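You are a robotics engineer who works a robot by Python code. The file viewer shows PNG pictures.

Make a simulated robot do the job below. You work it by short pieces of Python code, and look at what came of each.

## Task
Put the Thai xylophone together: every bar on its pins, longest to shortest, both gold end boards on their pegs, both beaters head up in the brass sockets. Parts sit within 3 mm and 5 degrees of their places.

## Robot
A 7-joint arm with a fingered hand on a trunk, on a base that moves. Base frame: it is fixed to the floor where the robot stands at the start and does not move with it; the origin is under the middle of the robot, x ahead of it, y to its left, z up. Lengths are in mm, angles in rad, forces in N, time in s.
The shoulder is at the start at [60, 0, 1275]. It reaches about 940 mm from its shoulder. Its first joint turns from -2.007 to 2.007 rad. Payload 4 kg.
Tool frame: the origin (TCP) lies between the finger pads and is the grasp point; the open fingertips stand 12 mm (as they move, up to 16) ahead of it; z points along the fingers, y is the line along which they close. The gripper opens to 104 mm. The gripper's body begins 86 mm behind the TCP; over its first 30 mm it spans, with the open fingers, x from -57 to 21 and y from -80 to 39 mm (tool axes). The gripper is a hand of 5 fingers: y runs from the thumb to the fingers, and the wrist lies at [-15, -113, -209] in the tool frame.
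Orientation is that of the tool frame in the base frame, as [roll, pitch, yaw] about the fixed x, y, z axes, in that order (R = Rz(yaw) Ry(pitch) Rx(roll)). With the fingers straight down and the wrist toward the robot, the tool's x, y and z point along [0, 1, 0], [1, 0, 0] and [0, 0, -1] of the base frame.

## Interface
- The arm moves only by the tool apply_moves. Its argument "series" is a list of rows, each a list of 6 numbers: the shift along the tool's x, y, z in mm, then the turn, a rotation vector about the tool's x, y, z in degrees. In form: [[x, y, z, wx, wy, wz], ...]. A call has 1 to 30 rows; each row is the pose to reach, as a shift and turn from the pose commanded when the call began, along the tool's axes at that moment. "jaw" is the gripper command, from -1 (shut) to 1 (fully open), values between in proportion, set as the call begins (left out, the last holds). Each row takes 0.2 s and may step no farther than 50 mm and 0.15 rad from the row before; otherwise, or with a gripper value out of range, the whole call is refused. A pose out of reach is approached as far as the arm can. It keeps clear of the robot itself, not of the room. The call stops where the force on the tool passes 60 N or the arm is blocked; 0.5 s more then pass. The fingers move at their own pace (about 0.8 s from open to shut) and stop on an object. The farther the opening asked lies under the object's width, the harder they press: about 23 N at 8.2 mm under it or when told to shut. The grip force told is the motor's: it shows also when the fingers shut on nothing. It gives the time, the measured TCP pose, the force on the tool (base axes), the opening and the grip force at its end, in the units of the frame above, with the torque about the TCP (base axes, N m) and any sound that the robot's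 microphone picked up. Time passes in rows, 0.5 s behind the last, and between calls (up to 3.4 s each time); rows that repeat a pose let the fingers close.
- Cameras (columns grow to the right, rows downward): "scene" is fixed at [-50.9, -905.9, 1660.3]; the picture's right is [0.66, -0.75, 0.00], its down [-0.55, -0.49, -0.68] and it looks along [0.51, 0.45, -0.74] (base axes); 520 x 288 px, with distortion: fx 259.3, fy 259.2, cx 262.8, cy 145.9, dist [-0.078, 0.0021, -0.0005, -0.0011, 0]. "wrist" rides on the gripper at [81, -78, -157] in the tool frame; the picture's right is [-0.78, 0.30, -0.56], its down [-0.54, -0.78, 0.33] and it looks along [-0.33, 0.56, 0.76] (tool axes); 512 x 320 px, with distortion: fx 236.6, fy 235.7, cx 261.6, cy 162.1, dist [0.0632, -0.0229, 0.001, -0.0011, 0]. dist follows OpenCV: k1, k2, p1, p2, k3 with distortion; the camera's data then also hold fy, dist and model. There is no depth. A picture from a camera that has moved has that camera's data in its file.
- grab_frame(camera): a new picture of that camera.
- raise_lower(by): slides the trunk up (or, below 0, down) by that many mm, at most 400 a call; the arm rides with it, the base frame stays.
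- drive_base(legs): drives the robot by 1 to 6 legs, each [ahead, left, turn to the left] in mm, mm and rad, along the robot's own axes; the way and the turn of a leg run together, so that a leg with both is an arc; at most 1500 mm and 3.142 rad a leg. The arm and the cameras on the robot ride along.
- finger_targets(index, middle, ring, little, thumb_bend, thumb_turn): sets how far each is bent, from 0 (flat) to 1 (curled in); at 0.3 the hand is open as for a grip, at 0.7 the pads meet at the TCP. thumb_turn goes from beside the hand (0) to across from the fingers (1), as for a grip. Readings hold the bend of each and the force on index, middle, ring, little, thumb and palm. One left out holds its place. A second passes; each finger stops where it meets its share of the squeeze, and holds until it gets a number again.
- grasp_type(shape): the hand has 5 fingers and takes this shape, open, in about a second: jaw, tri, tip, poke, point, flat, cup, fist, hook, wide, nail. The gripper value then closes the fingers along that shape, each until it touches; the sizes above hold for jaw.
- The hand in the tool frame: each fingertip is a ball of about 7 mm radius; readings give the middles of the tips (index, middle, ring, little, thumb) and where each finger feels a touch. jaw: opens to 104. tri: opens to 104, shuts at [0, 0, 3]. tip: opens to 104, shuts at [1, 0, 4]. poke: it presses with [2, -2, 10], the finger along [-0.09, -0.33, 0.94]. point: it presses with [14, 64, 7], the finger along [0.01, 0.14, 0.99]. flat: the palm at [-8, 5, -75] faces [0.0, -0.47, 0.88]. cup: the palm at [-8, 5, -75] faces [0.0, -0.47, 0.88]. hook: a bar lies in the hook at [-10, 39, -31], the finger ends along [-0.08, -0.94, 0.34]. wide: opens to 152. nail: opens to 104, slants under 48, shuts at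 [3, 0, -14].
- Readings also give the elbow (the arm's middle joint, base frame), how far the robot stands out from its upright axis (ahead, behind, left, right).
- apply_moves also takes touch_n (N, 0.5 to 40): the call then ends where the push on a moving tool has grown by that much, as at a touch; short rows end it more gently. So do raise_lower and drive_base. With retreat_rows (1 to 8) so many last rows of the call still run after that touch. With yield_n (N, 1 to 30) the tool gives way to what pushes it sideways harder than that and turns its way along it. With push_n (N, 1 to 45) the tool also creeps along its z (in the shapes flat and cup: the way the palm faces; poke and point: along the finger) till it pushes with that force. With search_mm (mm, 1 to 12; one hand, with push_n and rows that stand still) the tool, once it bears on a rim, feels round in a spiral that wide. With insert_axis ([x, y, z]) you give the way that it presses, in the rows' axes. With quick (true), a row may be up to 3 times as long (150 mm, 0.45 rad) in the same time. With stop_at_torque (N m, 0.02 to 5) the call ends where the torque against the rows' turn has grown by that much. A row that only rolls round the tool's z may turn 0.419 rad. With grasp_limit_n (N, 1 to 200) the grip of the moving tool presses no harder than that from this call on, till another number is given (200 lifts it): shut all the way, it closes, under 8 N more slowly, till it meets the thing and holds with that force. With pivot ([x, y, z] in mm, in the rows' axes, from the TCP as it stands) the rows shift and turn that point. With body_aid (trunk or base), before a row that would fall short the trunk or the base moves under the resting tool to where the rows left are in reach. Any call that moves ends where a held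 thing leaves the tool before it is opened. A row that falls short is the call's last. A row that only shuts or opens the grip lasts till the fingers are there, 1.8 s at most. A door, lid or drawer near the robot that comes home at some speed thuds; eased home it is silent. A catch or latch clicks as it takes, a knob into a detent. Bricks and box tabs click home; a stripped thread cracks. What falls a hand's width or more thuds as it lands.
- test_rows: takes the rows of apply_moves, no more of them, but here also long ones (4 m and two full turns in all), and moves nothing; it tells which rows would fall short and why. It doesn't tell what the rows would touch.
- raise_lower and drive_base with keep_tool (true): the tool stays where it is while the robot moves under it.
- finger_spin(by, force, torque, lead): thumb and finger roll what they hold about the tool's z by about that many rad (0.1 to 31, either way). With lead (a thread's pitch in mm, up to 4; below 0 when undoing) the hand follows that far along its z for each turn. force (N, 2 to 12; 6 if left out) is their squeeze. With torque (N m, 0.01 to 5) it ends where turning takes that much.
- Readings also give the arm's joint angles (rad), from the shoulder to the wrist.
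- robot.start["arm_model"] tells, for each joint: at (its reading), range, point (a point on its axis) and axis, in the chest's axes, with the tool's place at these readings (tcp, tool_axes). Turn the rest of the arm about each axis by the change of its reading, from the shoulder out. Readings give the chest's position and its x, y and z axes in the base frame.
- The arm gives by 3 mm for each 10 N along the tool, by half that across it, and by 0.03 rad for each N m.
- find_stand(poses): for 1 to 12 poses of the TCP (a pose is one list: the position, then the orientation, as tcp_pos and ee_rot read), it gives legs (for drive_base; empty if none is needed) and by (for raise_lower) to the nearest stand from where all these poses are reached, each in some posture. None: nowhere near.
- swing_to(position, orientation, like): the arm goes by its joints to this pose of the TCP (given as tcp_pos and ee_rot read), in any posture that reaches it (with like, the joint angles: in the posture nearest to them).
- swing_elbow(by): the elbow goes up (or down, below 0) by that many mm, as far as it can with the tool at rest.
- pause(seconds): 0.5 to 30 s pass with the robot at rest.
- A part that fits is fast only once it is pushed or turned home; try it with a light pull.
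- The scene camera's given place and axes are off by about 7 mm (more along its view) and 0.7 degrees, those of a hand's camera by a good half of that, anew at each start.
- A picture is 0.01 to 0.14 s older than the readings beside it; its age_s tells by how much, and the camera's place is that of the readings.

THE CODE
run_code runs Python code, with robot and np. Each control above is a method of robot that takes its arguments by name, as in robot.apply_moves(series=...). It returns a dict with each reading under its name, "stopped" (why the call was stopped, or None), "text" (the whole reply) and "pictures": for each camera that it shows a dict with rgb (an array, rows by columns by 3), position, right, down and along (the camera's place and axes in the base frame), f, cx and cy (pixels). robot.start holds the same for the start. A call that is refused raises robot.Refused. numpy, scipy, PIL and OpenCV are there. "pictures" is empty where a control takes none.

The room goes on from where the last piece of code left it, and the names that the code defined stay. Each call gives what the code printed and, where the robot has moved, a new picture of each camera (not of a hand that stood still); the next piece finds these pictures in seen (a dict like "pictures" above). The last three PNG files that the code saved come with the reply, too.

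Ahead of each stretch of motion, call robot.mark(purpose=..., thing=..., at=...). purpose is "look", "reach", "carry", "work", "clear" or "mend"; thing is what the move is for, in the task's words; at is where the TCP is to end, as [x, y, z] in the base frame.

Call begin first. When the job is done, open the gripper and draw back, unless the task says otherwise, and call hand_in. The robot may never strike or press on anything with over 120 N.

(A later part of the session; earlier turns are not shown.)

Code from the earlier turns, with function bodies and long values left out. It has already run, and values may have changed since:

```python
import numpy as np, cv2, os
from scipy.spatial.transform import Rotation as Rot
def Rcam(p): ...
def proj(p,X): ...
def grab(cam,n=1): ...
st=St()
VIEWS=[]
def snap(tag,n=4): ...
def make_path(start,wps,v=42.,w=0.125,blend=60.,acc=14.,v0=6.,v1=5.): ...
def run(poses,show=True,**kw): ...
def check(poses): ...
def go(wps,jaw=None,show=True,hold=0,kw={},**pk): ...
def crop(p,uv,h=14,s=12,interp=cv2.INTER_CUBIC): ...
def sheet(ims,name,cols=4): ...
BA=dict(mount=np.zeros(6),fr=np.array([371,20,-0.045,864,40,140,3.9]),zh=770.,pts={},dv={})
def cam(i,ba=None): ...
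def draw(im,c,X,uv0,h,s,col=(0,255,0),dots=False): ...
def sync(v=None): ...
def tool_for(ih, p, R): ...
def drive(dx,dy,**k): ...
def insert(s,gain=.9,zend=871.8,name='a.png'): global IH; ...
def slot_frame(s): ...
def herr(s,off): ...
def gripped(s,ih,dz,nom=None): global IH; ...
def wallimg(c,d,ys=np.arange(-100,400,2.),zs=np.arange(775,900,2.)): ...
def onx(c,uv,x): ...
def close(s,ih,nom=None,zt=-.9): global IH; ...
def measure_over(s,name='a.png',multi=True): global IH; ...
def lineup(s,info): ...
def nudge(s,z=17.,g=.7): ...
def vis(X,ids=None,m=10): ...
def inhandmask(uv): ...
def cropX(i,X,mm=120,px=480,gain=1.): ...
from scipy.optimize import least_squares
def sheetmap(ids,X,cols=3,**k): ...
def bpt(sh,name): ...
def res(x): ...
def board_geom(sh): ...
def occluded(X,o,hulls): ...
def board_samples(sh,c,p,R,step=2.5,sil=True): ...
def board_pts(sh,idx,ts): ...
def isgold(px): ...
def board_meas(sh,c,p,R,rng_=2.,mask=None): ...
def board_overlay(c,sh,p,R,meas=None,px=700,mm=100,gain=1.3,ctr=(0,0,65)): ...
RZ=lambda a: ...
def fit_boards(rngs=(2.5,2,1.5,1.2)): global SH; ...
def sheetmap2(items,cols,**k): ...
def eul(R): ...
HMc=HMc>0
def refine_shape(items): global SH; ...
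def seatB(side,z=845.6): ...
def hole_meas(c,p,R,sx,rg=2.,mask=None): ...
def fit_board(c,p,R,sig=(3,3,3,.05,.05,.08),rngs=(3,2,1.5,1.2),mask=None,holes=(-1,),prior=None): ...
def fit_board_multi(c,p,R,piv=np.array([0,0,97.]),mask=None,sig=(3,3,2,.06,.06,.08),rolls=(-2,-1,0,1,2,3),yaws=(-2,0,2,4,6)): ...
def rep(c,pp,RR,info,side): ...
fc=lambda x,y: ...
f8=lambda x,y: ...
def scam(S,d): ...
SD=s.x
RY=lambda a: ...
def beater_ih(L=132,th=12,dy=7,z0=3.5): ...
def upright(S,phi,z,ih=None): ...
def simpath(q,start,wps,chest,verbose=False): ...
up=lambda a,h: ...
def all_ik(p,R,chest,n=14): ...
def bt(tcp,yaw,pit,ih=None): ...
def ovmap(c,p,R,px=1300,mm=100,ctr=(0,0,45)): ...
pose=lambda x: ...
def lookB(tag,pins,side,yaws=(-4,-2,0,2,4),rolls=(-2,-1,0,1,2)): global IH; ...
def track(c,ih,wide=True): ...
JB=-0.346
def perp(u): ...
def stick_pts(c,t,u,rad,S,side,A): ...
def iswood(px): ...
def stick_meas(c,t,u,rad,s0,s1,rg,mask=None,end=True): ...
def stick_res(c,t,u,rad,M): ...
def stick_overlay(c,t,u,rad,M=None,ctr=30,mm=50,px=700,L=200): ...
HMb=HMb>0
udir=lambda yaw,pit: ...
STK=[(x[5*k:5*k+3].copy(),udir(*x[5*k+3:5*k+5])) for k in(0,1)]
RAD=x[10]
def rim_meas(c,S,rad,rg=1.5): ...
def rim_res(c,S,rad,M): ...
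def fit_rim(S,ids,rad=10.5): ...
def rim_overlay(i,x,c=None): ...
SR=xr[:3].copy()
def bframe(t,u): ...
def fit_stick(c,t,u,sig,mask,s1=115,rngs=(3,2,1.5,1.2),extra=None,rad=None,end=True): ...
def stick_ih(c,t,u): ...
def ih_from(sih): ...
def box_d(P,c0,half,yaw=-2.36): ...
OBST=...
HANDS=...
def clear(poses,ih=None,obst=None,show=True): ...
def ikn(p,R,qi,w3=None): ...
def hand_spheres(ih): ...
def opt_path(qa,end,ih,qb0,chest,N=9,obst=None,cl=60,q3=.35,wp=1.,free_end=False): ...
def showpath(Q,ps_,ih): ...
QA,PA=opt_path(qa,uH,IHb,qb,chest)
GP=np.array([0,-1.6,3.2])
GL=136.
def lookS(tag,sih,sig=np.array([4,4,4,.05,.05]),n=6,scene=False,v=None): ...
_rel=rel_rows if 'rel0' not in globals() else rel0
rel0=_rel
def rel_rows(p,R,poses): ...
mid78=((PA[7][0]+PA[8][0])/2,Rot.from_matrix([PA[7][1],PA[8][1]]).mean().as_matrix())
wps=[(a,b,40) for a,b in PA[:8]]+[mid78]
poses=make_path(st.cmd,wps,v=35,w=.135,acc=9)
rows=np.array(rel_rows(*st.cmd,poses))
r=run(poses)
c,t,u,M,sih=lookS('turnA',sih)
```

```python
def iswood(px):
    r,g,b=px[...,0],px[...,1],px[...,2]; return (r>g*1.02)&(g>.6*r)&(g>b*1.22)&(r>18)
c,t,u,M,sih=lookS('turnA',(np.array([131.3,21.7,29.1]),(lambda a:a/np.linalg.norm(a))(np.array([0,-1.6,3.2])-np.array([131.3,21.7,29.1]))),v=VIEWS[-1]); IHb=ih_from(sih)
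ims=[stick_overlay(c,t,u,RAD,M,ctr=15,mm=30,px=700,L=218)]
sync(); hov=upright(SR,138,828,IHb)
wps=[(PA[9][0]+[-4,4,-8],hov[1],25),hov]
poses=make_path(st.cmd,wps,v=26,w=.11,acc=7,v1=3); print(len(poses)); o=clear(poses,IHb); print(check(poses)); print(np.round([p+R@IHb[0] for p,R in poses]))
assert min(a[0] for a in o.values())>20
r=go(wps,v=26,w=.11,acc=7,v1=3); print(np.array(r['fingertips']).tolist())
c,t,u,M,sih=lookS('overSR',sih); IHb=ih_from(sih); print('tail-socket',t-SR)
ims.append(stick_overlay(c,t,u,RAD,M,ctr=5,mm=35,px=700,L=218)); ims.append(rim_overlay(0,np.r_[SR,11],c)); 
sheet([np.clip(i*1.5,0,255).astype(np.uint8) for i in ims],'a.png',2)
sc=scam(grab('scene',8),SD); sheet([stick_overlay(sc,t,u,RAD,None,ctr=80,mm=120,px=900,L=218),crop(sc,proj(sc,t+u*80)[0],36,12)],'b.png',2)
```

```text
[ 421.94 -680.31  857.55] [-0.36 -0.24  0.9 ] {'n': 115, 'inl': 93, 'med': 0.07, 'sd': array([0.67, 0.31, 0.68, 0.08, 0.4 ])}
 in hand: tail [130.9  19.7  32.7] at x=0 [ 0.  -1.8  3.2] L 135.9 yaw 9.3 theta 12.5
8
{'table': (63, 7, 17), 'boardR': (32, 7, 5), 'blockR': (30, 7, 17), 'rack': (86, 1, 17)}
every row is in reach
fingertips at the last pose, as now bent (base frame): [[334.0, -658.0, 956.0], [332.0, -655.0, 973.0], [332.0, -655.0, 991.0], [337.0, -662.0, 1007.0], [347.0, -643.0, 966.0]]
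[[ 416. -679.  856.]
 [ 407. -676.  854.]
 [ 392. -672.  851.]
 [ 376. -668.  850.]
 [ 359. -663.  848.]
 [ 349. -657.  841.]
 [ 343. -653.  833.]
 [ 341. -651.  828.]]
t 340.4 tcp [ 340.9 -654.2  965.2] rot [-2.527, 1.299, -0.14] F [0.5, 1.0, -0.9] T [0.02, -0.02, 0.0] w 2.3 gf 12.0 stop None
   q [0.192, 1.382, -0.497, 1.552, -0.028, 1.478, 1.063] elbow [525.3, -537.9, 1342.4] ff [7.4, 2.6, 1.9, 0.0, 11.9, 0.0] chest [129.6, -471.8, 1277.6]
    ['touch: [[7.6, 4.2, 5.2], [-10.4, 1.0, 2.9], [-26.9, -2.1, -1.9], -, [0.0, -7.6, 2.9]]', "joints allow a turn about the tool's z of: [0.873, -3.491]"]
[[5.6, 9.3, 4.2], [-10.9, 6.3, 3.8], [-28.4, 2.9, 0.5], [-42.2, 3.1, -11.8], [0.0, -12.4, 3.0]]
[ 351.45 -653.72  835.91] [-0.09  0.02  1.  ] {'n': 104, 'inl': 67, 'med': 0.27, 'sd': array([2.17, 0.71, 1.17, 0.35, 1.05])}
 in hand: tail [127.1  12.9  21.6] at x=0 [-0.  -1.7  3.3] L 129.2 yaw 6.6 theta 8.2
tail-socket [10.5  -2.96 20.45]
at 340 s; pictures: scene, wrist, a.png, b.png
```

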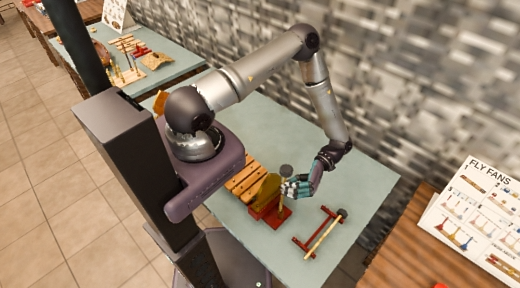

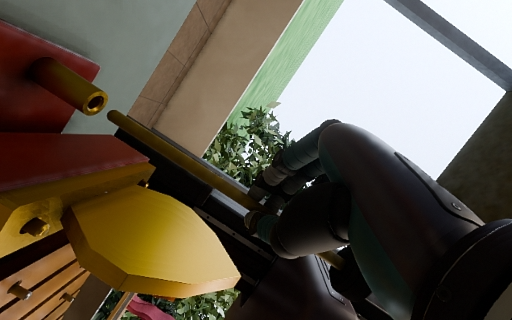

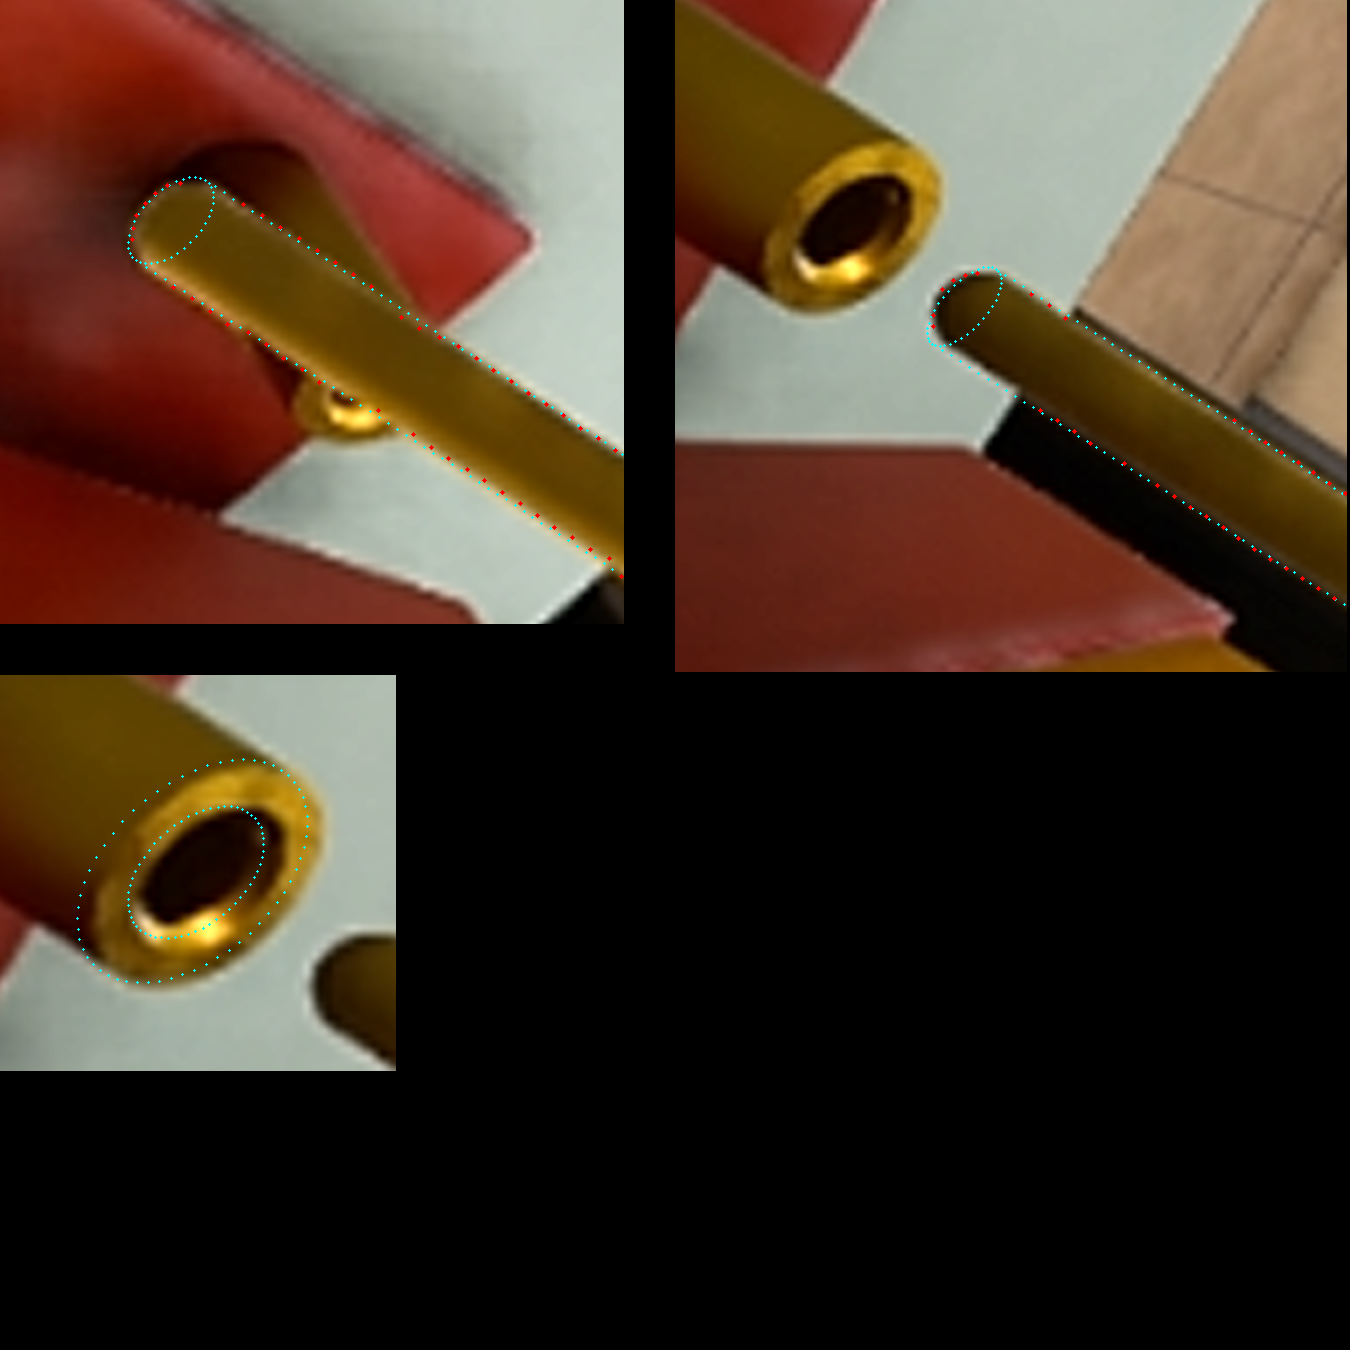

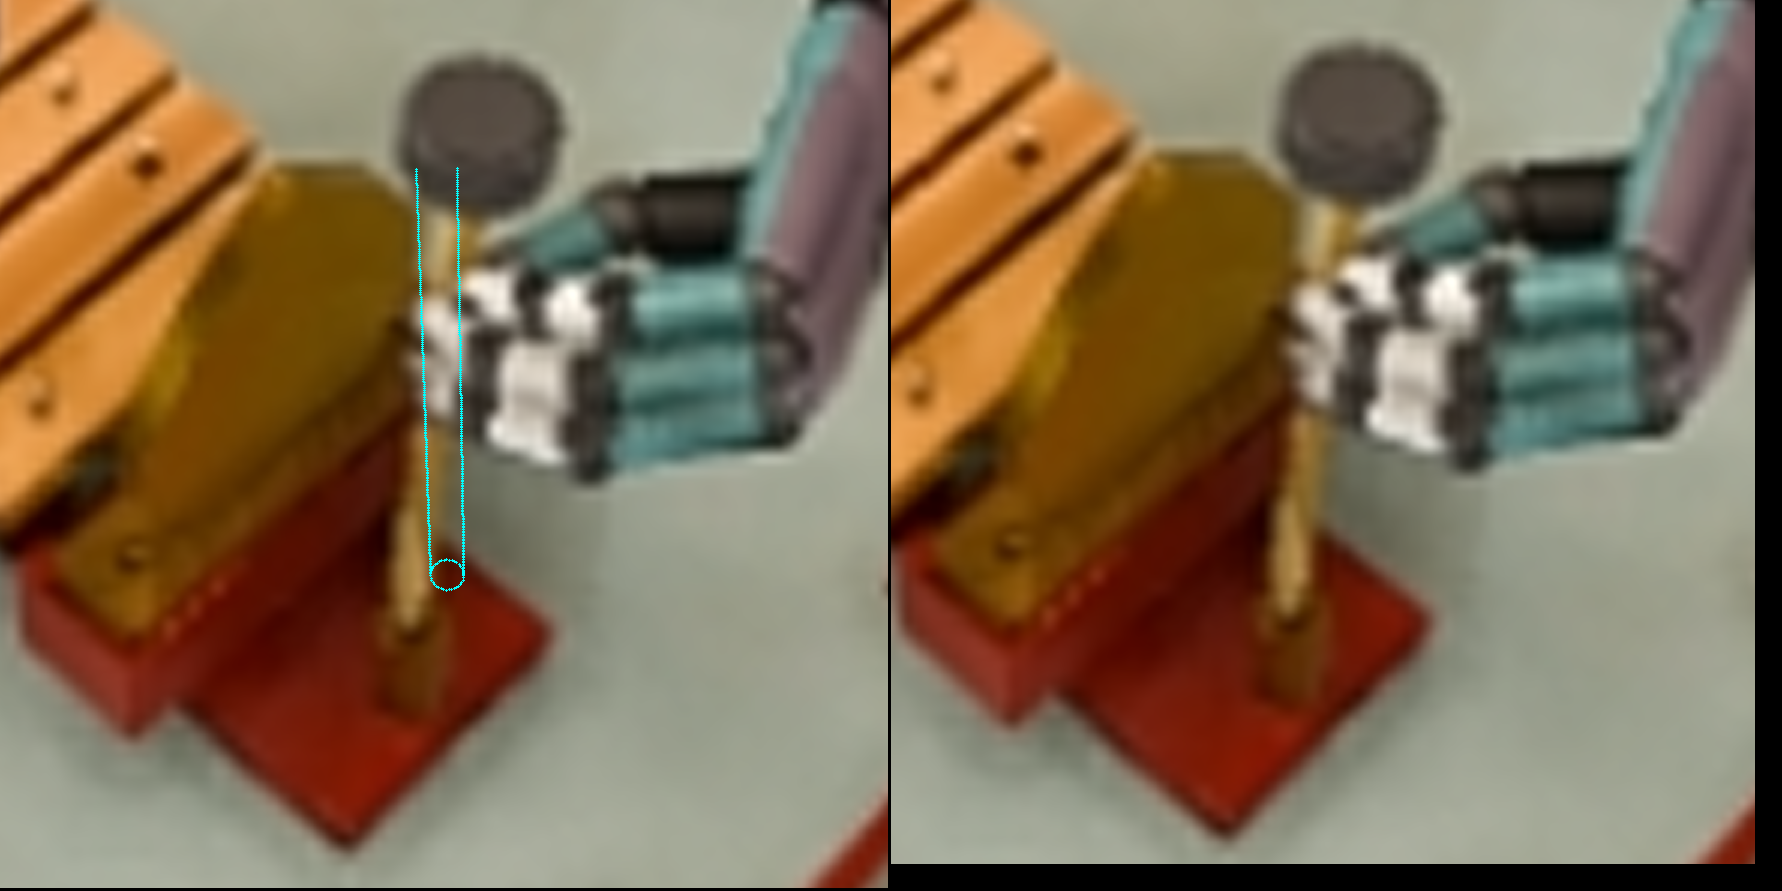

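```python
rob=lambda r,k=1.5: np.sign(r)*k*np.sqrt(np.log1p((r/k)**2))
def view_rim(vi,S):
    BA['dv'][vi]=np.zeros(6)
    for rg in(3.5,2.5,1.5,1.2):
        M=rim_meas(cam(vi),S,11.,rg)
        def f(d):
            BA['dv'][vi]=d; return np.r_[rob(rim_res(cam(vi),S,11.,M)/.3)*.5,d/[.8,.8,.8,.0015,.0015,.0015]]
        s=least_squares(f,BA['dv'][vi],x_scale=[1,1,1,.002,.002,.002]); BA['dv'][vi]=s.x
    print('view corr',np.round(s.x*[1,1,1,1e3,1e3,1e3],2),'n',len(M[0]),'med',np.median(np.abs(rim_res(cam(vi),S,11.,M))).round(2))
def fit_held(c,sih,sc=None,head=None,srange=(3,55),sL=.6,ang=.05):
    p,R=c['tool']; t0,u0=p+R@sih[0],R@sih[1]; a,b=perp(u0); x=np.zeros(5)
    def pose(x):
        w=u0+a*x[3]+b*x[4]; return t0+x[:3],w/np.linalg.norm(w)
    for rg in(3,2,1.5,1.2):
        M=stick_meas(c,*pose(x),RAD,4,112,rg,HMc); Ms=stick_meas(sc,*pose(x),RAD-.4,*srange,1.1,None,False) if sc is not None else None
        def f(y):
            t,u=pose(y); tt,uu=R.T@(t-p),R.T@u; s=-tt[0]/uu[0]; e=stick_res(c,t,u,RAD+y[5],M); k=len(M[0])
            r=[rob(e[:k]/.3)*.5,rob(e[k:]/.3),((tt+s*uu)-GP)[1:]/.6,[(s-GL)/sL,y[5]/.15],y[3:5]/ang]
            if Ms is not None: r.append(rob(stick_res(sc,t,u,RAD+y[6],Ms)/.25)*.6)
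            r.append([y[6]/1.])
            if head is not None: r.append((proj(sc,t+u*HC)[0]-head)/.35)
            return np.concatenate(r)
        s=least_squares(f,np.r_[x[:5],0,0],x_scale=[1,1,1,.01,.01,.1,.1]); x=s.x
    sd=np.sqrt(np.diag(np.linalg.pinv(s.jac.T@s.jac))); t,u=pose(x)
    print(np.round(t,2),'lean deg',np.round(np.degrees(u[:2]),2),'sd',np.round(sd[:3],2),'dr',np.round(x[5:],2),len(M[0]),len(M[2]),None if Ms is None else len(Ms[0]))
    return t,u,M,Ms,stick_ih(c,t,u)
def head_c(sc,X,rp=9):
    uv=proj(sc,X)[0]; s=8; im=crop(sc,uv,12,s).astype(float); m=(im.max(2)<112)&(im.max(2)-im.min(2)<34)&(im[...,0]>=im[...,2]-4)
    m=cv2.morphologyEx(m.astype(np.uint8),cv2.MORPH_OPEN,np.ones((17,17),np.uint8)); n,lab=cv2.connectedComponents(m); k=lab[12*s,12*s]
    yy,xx=np.nonzero(lab==k); return uv-12+(np.array([xx.mean(),yy.mean()])+.5)/s,k>0,len(xx)/s/s
HC=230.
vi=VIEWS[-1]['id']; view_rim(vi,SR); c=cam(vi)
sih0=(np.array([131.,20.5,31.]),(lambda a:a/np.linalg.norm(a))(GP-np.array([131.,20.5,31.])))
t,u,M,Ms,_=fit_held(c,sih0); print('wrist only',t-SR)
hd,ok,ar=head_c(sc,t+u*HC); print(hd-proj(sc,t+u*HC)[0],ok,ar)
t,u,M,Ms,sih=fit_held(c,sih0,sc,hd); print('both',t-SR)
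sheet([np.clip(i*1.4,0,255).astype(np.uint8) for i in[stick_overlay(c,t,u,RAD,M,ctr=5,mm=35,px=700,L=218),rim_overlay(0,np.r_[SR,11],c)]]+[stick_overlay(sc,t,u,RAD,Ms,ctr=100,mm=130,px=900,L=230)],'a.png',2)
```

```text
view corr [ 0.62  0.11 -0.79  0.05 -0.32 -0.01] n 36 med 0.09
[ 338.84 -649.56  828.04] lean deg [ 0.94 -0.38] sd [1.14 0.37 0.59] dr [0.23 0.  ] 105 5 None
 in hand: tail [130.2  19.9  35.2] at x=0 [ 0.  -2.1  3.4] L 135.8 yaw 9.6 theta 13.6
wrist only [-2.11  1.21 12.58]
[0.81 0.25] True 143.546875
[ 338.06 -649.27  827.65] lean deg [ 1.37 -0.58] sd [0.69 0.23 0.37] dr [0.24 0.19] 106 5 8
 in hand: tail [130.4  20.2  36. ] at x=0 [ 0.  -2.1  3. ] L 136.3 yaw 9.7 theta 14.0
both [-2.89  1.49 12.19]
at 340 s; pictures: a.png
```

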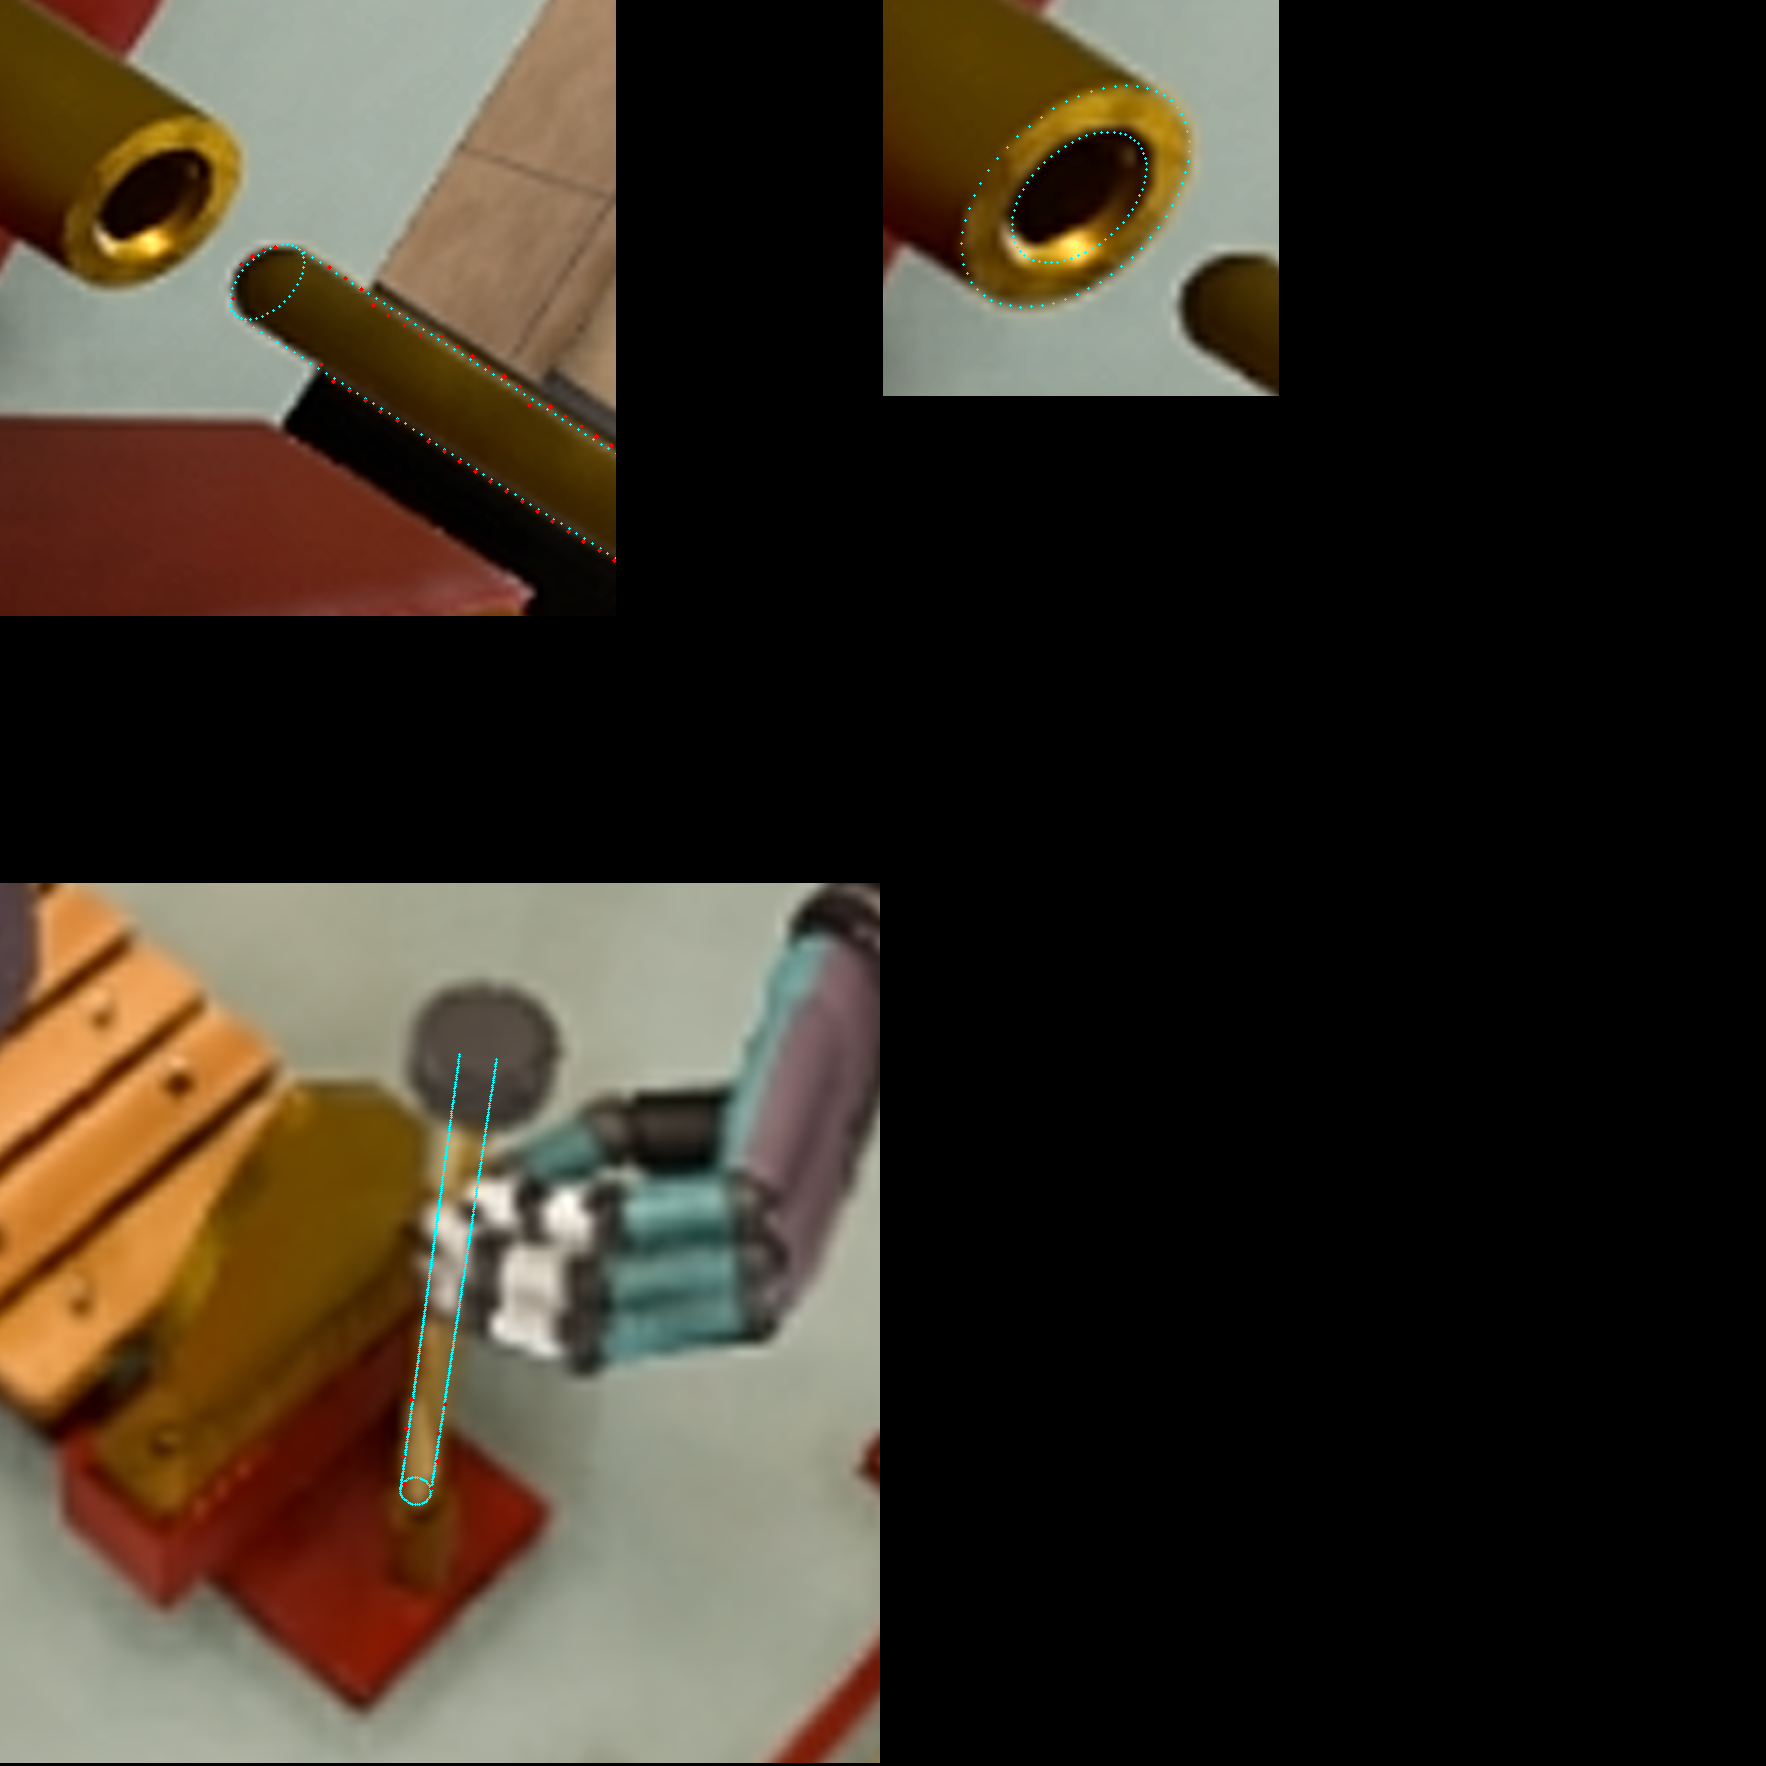

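```python
def aim(c,t,u,tgt):
    p,R=c['tool']; ax=np.cross(u,[0,0,1.]); Q=Rot.from_rotvec(ax/np.linalg.norm(ax)*np.arcsin(np.linalg.norm(ax))).as_matrix()
    return tgt+Q@(p-t),Q@R
sync(); t_=t+[.3,-.1,.15]
pt,Rt=aim(c,t_,u,SR+[0,0,5.5]); print(pt-st.cmd[0])
r=go([(pt,Rt)],v=8,w=.04,acc=3,v0=3,v1=2)
def lookH(tag,S,scene=True,rim=True):
    global sih
    v=snap(tag,8); vi=v['id']
    if rim: view_rim(vi,S)
    c=cam(vi); t,u,M,Ms,s1=fit_held(c,sih); print('wrist only',np.round(t-S,2)); ims=[]
    if scene:
        sc=scam(grab('scene',8),SD); hd,ok,ar=head_c(sc,t+u*HC); t,u,M,Ms,s1=fit_held(c,s1,sc,hd if ok else None); print('both',np.round(t-S,2),ar)
        ims=[stick_overlay(sc,t,u,RAD,Ms,ctr=100,mm=130,px=700,L=230)]
    sih=s1; im=stick_overlay(c,t,u,RAD,M,ctr=5,mm=35,px=700,L=218)
    X0=t+u*5; uv=proj(c,X0)[0]; d=(X0-c['position'])@Rcam(c); h=int(np.ceil(35*c['f']/d[2])); s=max(1,int(700/(2*h))); a=np.linspace(0,2*np.pi,60)
    draw(im,c,S+np.c_[11*np.cos(a),11*np.sin(a),0*a],uv,h,s,(0,255,0),True)
    sheet([np.clip(im*1.4,0,255).astype(np.uint8)]+ims,'a.png',2); return c,t,u
c,t,u=lookH('overSR',SR)
```

```text
[-0.68 -0.   -6.75]
t 341.2 tcp [ 339.8 -653.2  957.4] rot [-2.549, 1.275, -0.161] F [0.2, 0.2, -0.1] T [0.0, 0.02, 0.0] w 2.3 gf 11.9 stop None
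   q [0.194, 1.384, -0.496, 1.557, -0.017, 1.449, 1.072] elbow [527.5, -534.2, 1341.4] ff [7.3, 2.6, 1.8, 0.1, 11.9, 0.0] chest [129.6, -471.8, 1277.6]
    ['touch: [[7.1, 3.4, 4.8], [-9.9, 1.8, 1.9], [-27.1, -1.4, -2.2], -, [-0.3, -6.9, 3.9]]', "joints allow a turn about the tool's z of: [0.873, -3.491]"]
view corr [ 0.36 -0.5  -0.62 -0.24 -0.15 -0.  ] n 28 med 0.19
[ 340.15 -650.35  820.53] lean deg [0.14 0.04] sd [1.11 0.37 0.61] dr [0.21 0.  ] 102 4 None
 in hand: tail [129.9  20.2  36.5] at x=0 [ 0.  -2.3  3.4] L 136.0 yaw 9.8 theta 14.1
wrist only [-0.8   0.41  5.07]
[ 339.31 -650.02  820.18] lean deg [ 0.62 -0.2 ] sd [0.72 0.24 0.41] dr [0.22 0.28] 103 3 7
 in hand: tail [130.   20.6  37.4] at x=0 [ 0.  -2.3  3.1] L 136.4 yaw 10.0 theta 14.6
both [-1.64  0.74  4.72] 141.03125
at 341 s; pictures: scene, wrist, a.png
```

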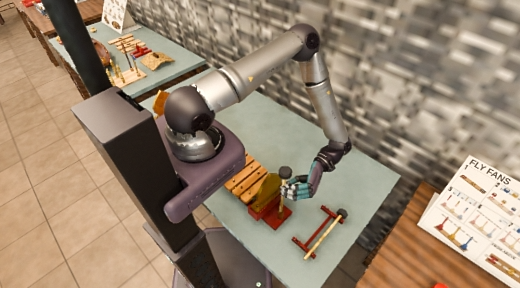

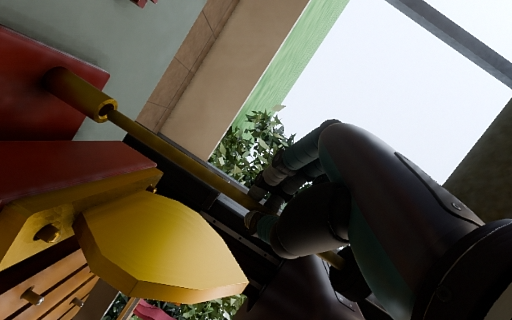

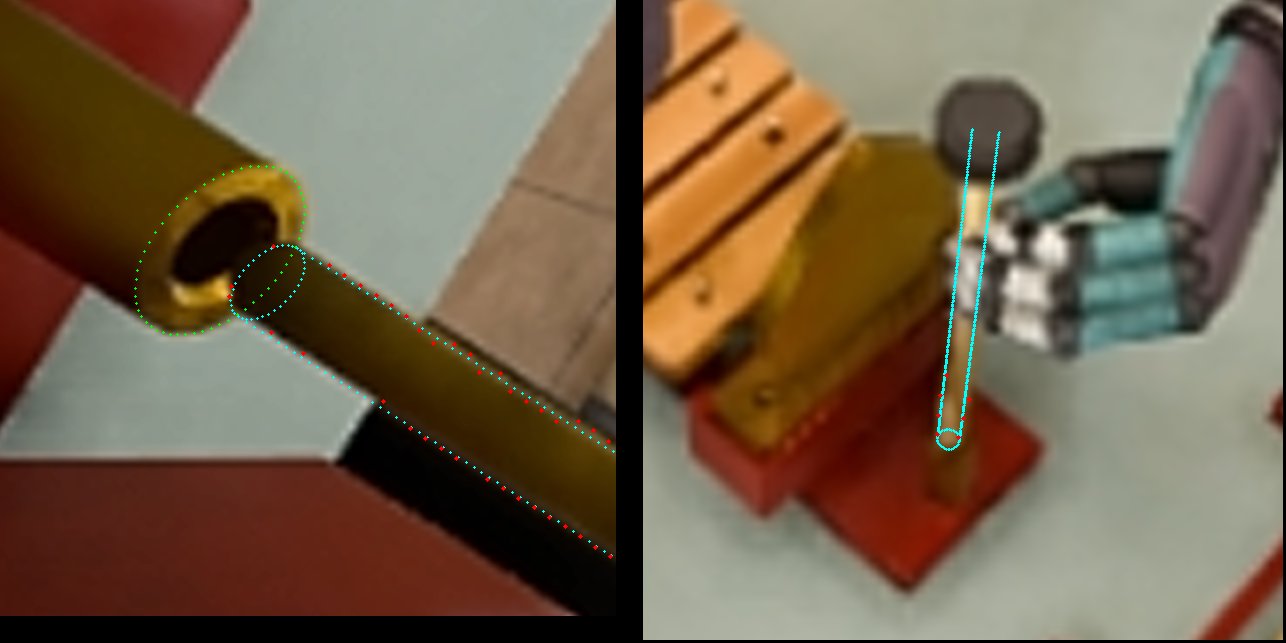

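```python
sync(); p0,R0=st.cmd; d=np.array([1.0,-.5,0])
poses=[(p0+d+[0,0,-z],R0) for z in(1.5,4,6.5,9,13,18,23,28,33,38,42,45,47.5,50,52)]
print(check(poses))
r=run(poses,touch_n=3.); print(np.array(r['fingertips']).tolist(),'sunk',p0[2]-r['tcp_pos'][2])
v=snap('inSR',8); c=cam(v['id']); p,R=c['tool']; t,u=p+R@sih[0],R@sih[1]; print('tail by hand',t-SR)
sc=scam(grab('scene',8),SD)
sheet([np.clip(stick_overlay(c,t,u,RAD,None,ctr=110,mm=125,px=1000,L=218)*1.5,0,255).astype(np.uint8),stick_overlay(sc,t,u,RAD,None,ctr=100,mm=130,px=700,L=230)],'a.png',2)
```

```text
every row is in reach
fingertips at the last pose, as now bent (base frame): [[335.0, -658.0, 898.0], [332.0, -655.0, 914.0], [332.0, -655.0, 932.0], [336.0, -663.0, 948.0], [348.0, -643.0, 907.0]]
t 344.7 tcp [ 340.7 -654.   910.3] rot [-2.554, 1.276, -0.164] F [-1.1, -0.1, -0.4] T [-0.04, 0.02, 0.0] w 2.7 gf 12.5 stop stopped in row 15: the force on the tool changed by as much as was asked; the commanded pose now lies on the row's line, as far along as the tool got
   q [0.218, 1.501, -0.469, 1.457, 0.01, 1.433, 1.098] elbow [529.0, -543.9, 1301.2] ff [9.0, 2.0, 1.8, 0.0, 12.2, 0.0] chest [129.6, -471.9, 1277.5]
    ['touch: [[6.7, 4.4, 4.2], [-9.8, 1.5, 1.8], [-26.3, -1.8, -1.8], -, [-0.7, -7.4, 1.9]]', "joints allow a turn about the tool's z of: [0.873, -3.491]", "stopped in row 15: the force on the tool changed by as much as was asked; the commanded pose now lies on the row's line, as far along as the tool got"]
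[[6.7, 8.6, 4.0], [-10.3, 6.0, 4.5], [-27.1, 2.7, 0.1], [-42.2, 3.1, -11.8], [0.0, -12.4, 3.0]] sunk 46.64872402787296
tail by hand [ -1.62   0.2  -41.61]
at 345 s; pictures: scene, wrist, a.png
```

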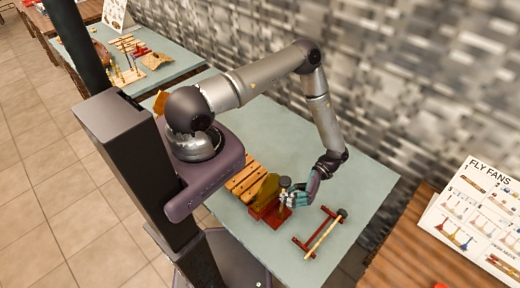

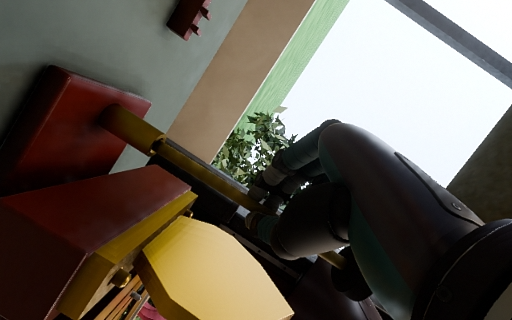

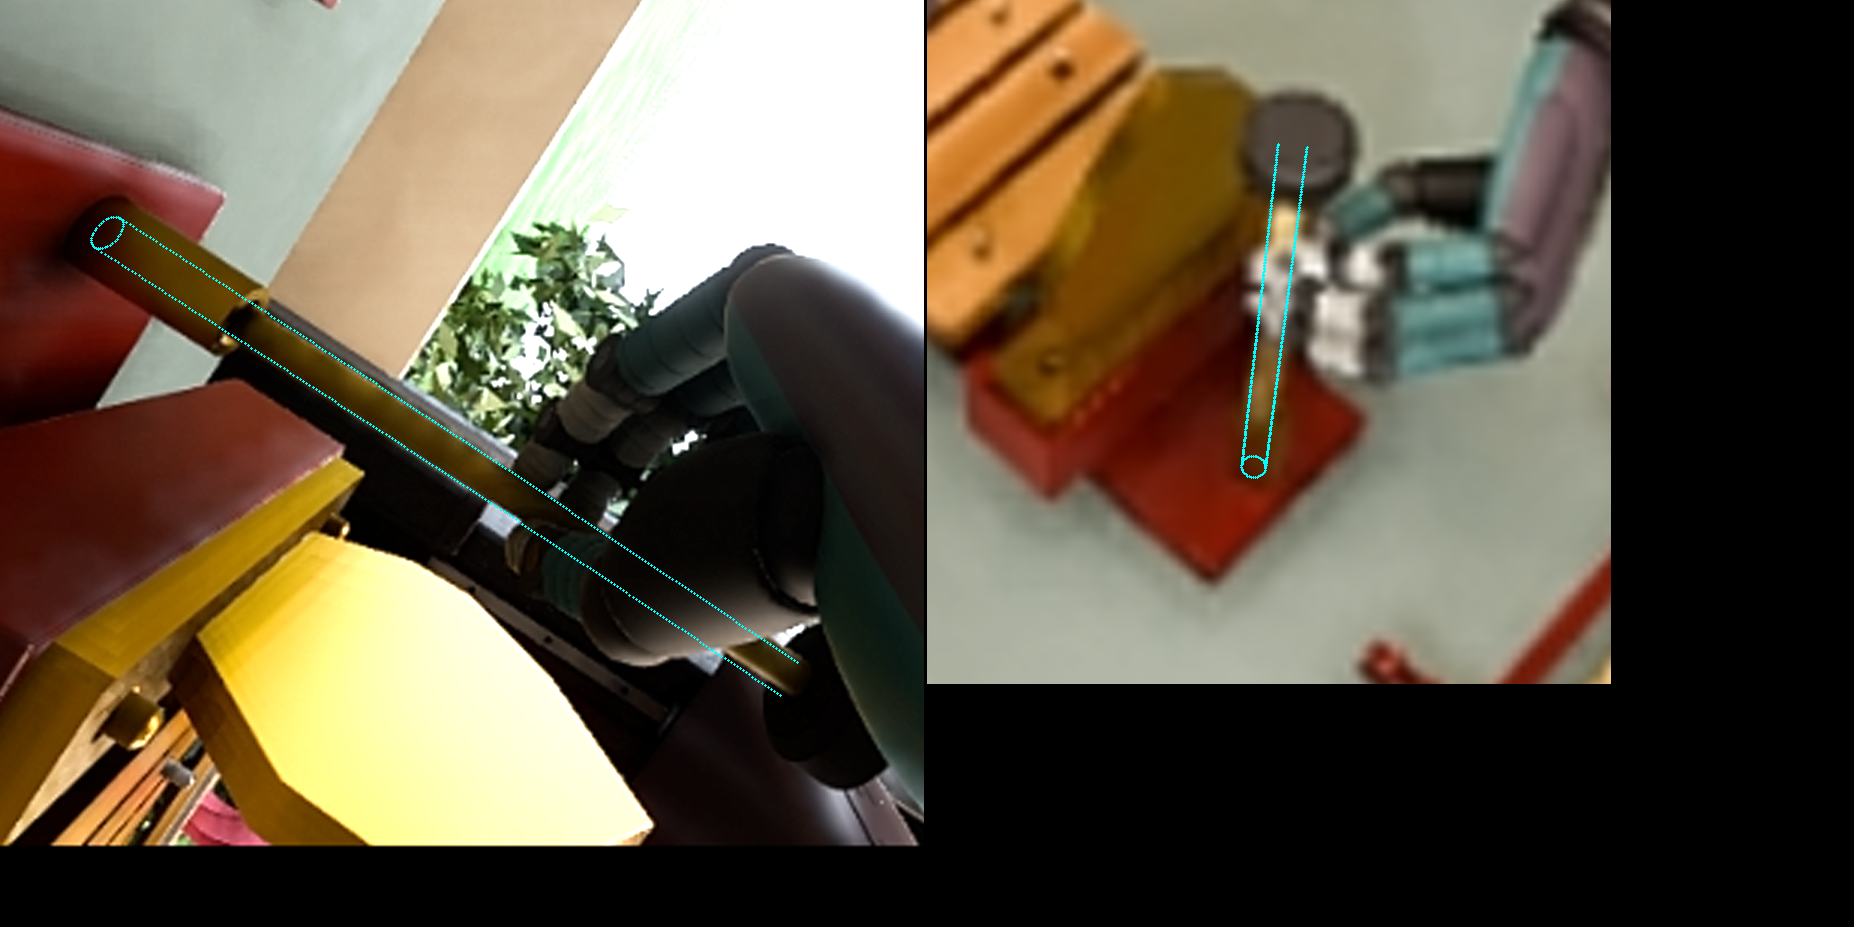

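```python
OBST['beatR']=([341,-650.8,880],[6,6,115]); OBST['headR']=([341,-650.8,1003],[21,21,13])
HANDS0=HANDS.copy(); HOPEN=HANDS.copy(); HOPEN[[0,1,2,3],1]=25; HOPEN[4,1]=-25; HOPEN[[9,10],1]=38; HOPEN[[7,8],1]=48; HOPEN[5,1]=-40; HANDS=HOPEN
sync(); p0,R0=st.cmd; back=-R0[:,2].copy(); back[2]=0; back/=np.linalg.norm(back)
ret=(p0+back*55+[0,0,8],R0)
ihb=beater_ih(L=135,th=10,dy=8.5,z0=3.2); ihb=(ihb[0]+[0,-.7,0],ihb[1])
# beater B once more, from the close views taken at beater A
x=np.r_[STK[1][0],-.04,0]; ids=[133,134,135,136]
for rg in(2,1.5,1.2):
    MM=[stick_meas(cam(i),x[:3],udir(*x[3:5]),RAD,4,170,rg,HMb) for i in ids]; M1=stick_meas(cam(1),x[:3],udir(*x[3:5]),RAD-.7,4,200,1.2,None,False)
    s=least_squares(lambda y:np.concatenate([stick_res(cam(i),y[:3],udir(*y[3:5]),RAD,M)/.5 for i,M in zip(ids,MM)]+[stick_res(cam(1),y[:3],udir(*y[3:5]),RAD-.7,M1)/.3,[(y[2]-783.4)/.2,y[4]/.002]]),x,loss='soft_l1',x_scale='jac'); x=s.x
print(x); STK[1]=(x[:3].copy(),udir(*x[3:5]))
gB=tool_for(ihb,*bframe(*STK[1])); print(gB[0])
chest=np.array(st.r['chest position']); qn=np.array(st.r['joint angles']); qa,e=ikn(*ret,qn)
hb=(gB[0]+[0,0,75],gB[1]); qb,e=ikn(*hb,np.array([1.35,1.45,.58,1.3,-.5,1.2,-2.27]))
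QB,PB_=opt_path(qa,hb,None,qb,chest,cl=55,q3=.1)
for q,(p,R) in zip(QB,PB_): print(np.round(p),np.round(R[:,2],2),np.round(q,2))
wps=[(a,b,40) for a,b in PB_]+[(gB[0]+[0,0,2.],gB[1])]
poses=make_path(st.cmd,wps,v=42,w=.143,acc=12); print(len(poses)); clear(poses[3:]); print(check(poses))
```

```text
[ 271.32 -812.12  782.94   -0.04   -0.  ]
[ 406.59 -815.75  786.  ]
[ 381. -693.  919.] [-0.7   0.68 -0.24] [ 0.27  1.54 -0.51  1.26 -0.01  1.58  1.05]
[ 389. -708.  917.] [-0.73  0.67 -0.11] [ 0.38  1.49 -0.43  1.24 -0.02  1.48  0.63]
[ 393. -721.  914.] [-0.82  0.57 -0.04] [ 0.48  1.45 -0.34  1.22 -0.03  1.4   0.2 ]
[ 396. -733.  911.] [-0.91  0.4  -0.06] [ 0.57  1.41 -0.25  1.22 -0.04  1.34 -0.22]
[ 397. -746.  907.] [-0.96  0.23 -0.17] [ 0.66  1.38 -0.16  1.22 -0.05  1.3  -0.64]
[ 398. -758.  901.] [-0.94  0.07 -0.34] [ 0.75  1.36 -0.07  1.23 -0.06  1.28 -1.05]
[ 400. -772.  893.] [-0.84 -0.02 -0.54] [ 0.84  1.35  0.01  1.23 -0.06  1.26 -1.44]
[ 402. -786.  883.] [-0.67 -0.07 -0.74] [ 0.94  1.34  0.08  1.23 -0.06  1.25 -1.82]
[ 404. -801.  872.] [-0.44 -0.06 -0.89] [ 1.04  1.34  0.14  1.23 -0.07  1.25 -2.21]
[ 407. -816.  861.] [-0.18 -0.02 -0.98] [ 1.14  1.36  0.21  1.22 -0.08  1.23 -2.6 ]
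33
{'table': (13, 29, 1), 'boardR': (71, 0, 4), 'blockR': (80, 0, 4), 'rack': (-14, 29, 1), 'headB': (34, 28, 3), 'beatR': (46, 0, 4), 'headR': (61, 0, 3)}
every row is in reach
fingertips at the last pose, as now bent (base frame): [[399.0, -808.0, 786.0], [415.0, -808.0, 782.0], [433.0, -809.0, 784.0], [450.0, -807.0, 794.0], [408.0, -827.0, 786.0]]
at 345 s; pictures: scene, wrist
```

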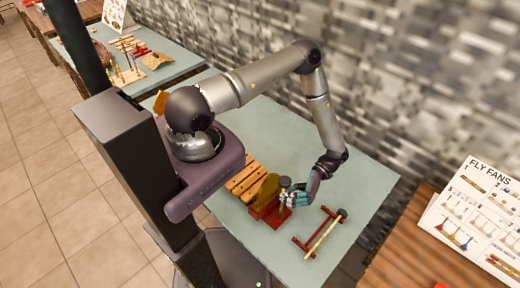

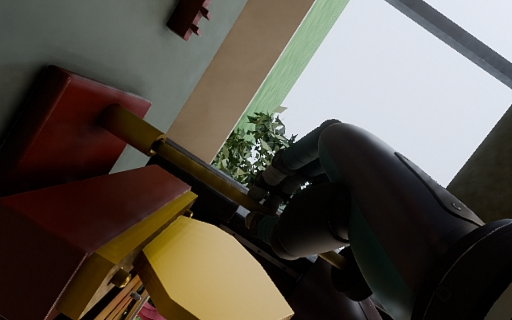

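```python
robot.mark(purpose='clear',thing='beater',at=[float(a) for a in PB_[1][0]])
poses=[(p0,R0)]*2+make_path(st.cmd,[(*ret,20),PB_[1]],v=36,w=.135,acc=12,v0=4,v1=14)
r=run(poses,jaw=JB); assert not r['stopped']
wps=[(a,b,40) for a,b in PB_[2:]]+[(gB[0]+[0,0,2.],gB[1])]
poses=make_path(st.cmd,wps,v=42,w=.138,acc=10,v0=14,v1=2); rows=np.array(rel_rows(*st.cmd,poses)); print(len(poses),np.round(np.linalg.norm(np.diff(rows[:,3:],axis=0),axis=1),1))
print(np.round([a[0] for a in poses[-8:]]))
assert len(poses)<=30 and check(poses).startswith('every')
robot.mark(purpose='reach',thing='beater',at=[float(a) for a in gB[0]])
r=run(poses)
v=snap('atB',6); c=cam(v['id'])
t,u,M,info=fit_stick(c,*STK[1],np.array([1,1,.3,.005,.002]),HMb,rad=RAD-.05); print(t,u,info); sih=stick_ih(c,t,u)
sheet([stick_overlay(c,t,u,RAD,M,ctr=80,mm=110,px=1000)],'a.png',1)
```

```text
t 347.9 tcp [ 388.9 -707.9  917.6] rot [-1.765, 0.944, 0.671] F [-0.2, 0.7, -0.4] T [0.02, 0.04, -0.02] w 33.6 gf 0.1 stop None
   q [0.412, 1.47, -0.382, 1.241, -0.07, 1.485, 0.663] elbow [506.1, -608.9, 1314.5] ff [0.0, 0.0, 0.1, 0.1, 0.1, 0.0] chest [129.5, -472.4, 1277.6]
    ["joints allow a turn about the tool's z of: [0.873, -2.443]"]
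29 [5.4 7.2 7.8 7.8 7.8 7.8 7.8 7.8 7.8 7.8 7.8 7.9 7.9 7.9 7.9 7.9 8.  8.  8.1 8.2 8.3 8.5 8.7 7.9 3.5 0.4 0.  0. ]
[[ 404. -798.  874.]
 [ 405. -803.  870.]
 [ 405. -809.  866.]
 [ 406. -813.  858.]
 [ 407. -816.  836.]
 [ 407. -816.  812.]
 [ 407. -816.  795.]
 [ 407. -816.  788.]]
t 354.1 tcp [ 406.2 -816.   788.3] rot [3.139, -0.177, -3.033] F [-0.3, -1.2, 0.1] T [0.01, 0.01, -0.01] w 33.6 gf 0.1 stop None
   q [1.3, 1.607, 0.508, 1.061, -0.464, 1.251, -2.423] elbow [281.4, -806.4, 1265.8] ff [0.0, 0.0, 0.1, 0.0, 0.0, 0.0] chest [129.1, -473.6, 1277.4]
    ["joints allow a turn about the tool's z of: [4.538, -1.047]"]
[ 270.69 -812.42  784.1 ] [ 1.   -0.04 -0.  ] {'n': 122, 'inl': 119, 'med': 0.09, 'sd': array([0.43, 0.4 , 0.78, 0.07, 0.12])}
 in hand: tail [131.4  18.3  27.9] at x=0 [ 0.  -1.4  4.4] L 135.0 yaw 8.5 theta 10.0
at 354 s; pictures: scene, wrist, a.png
```

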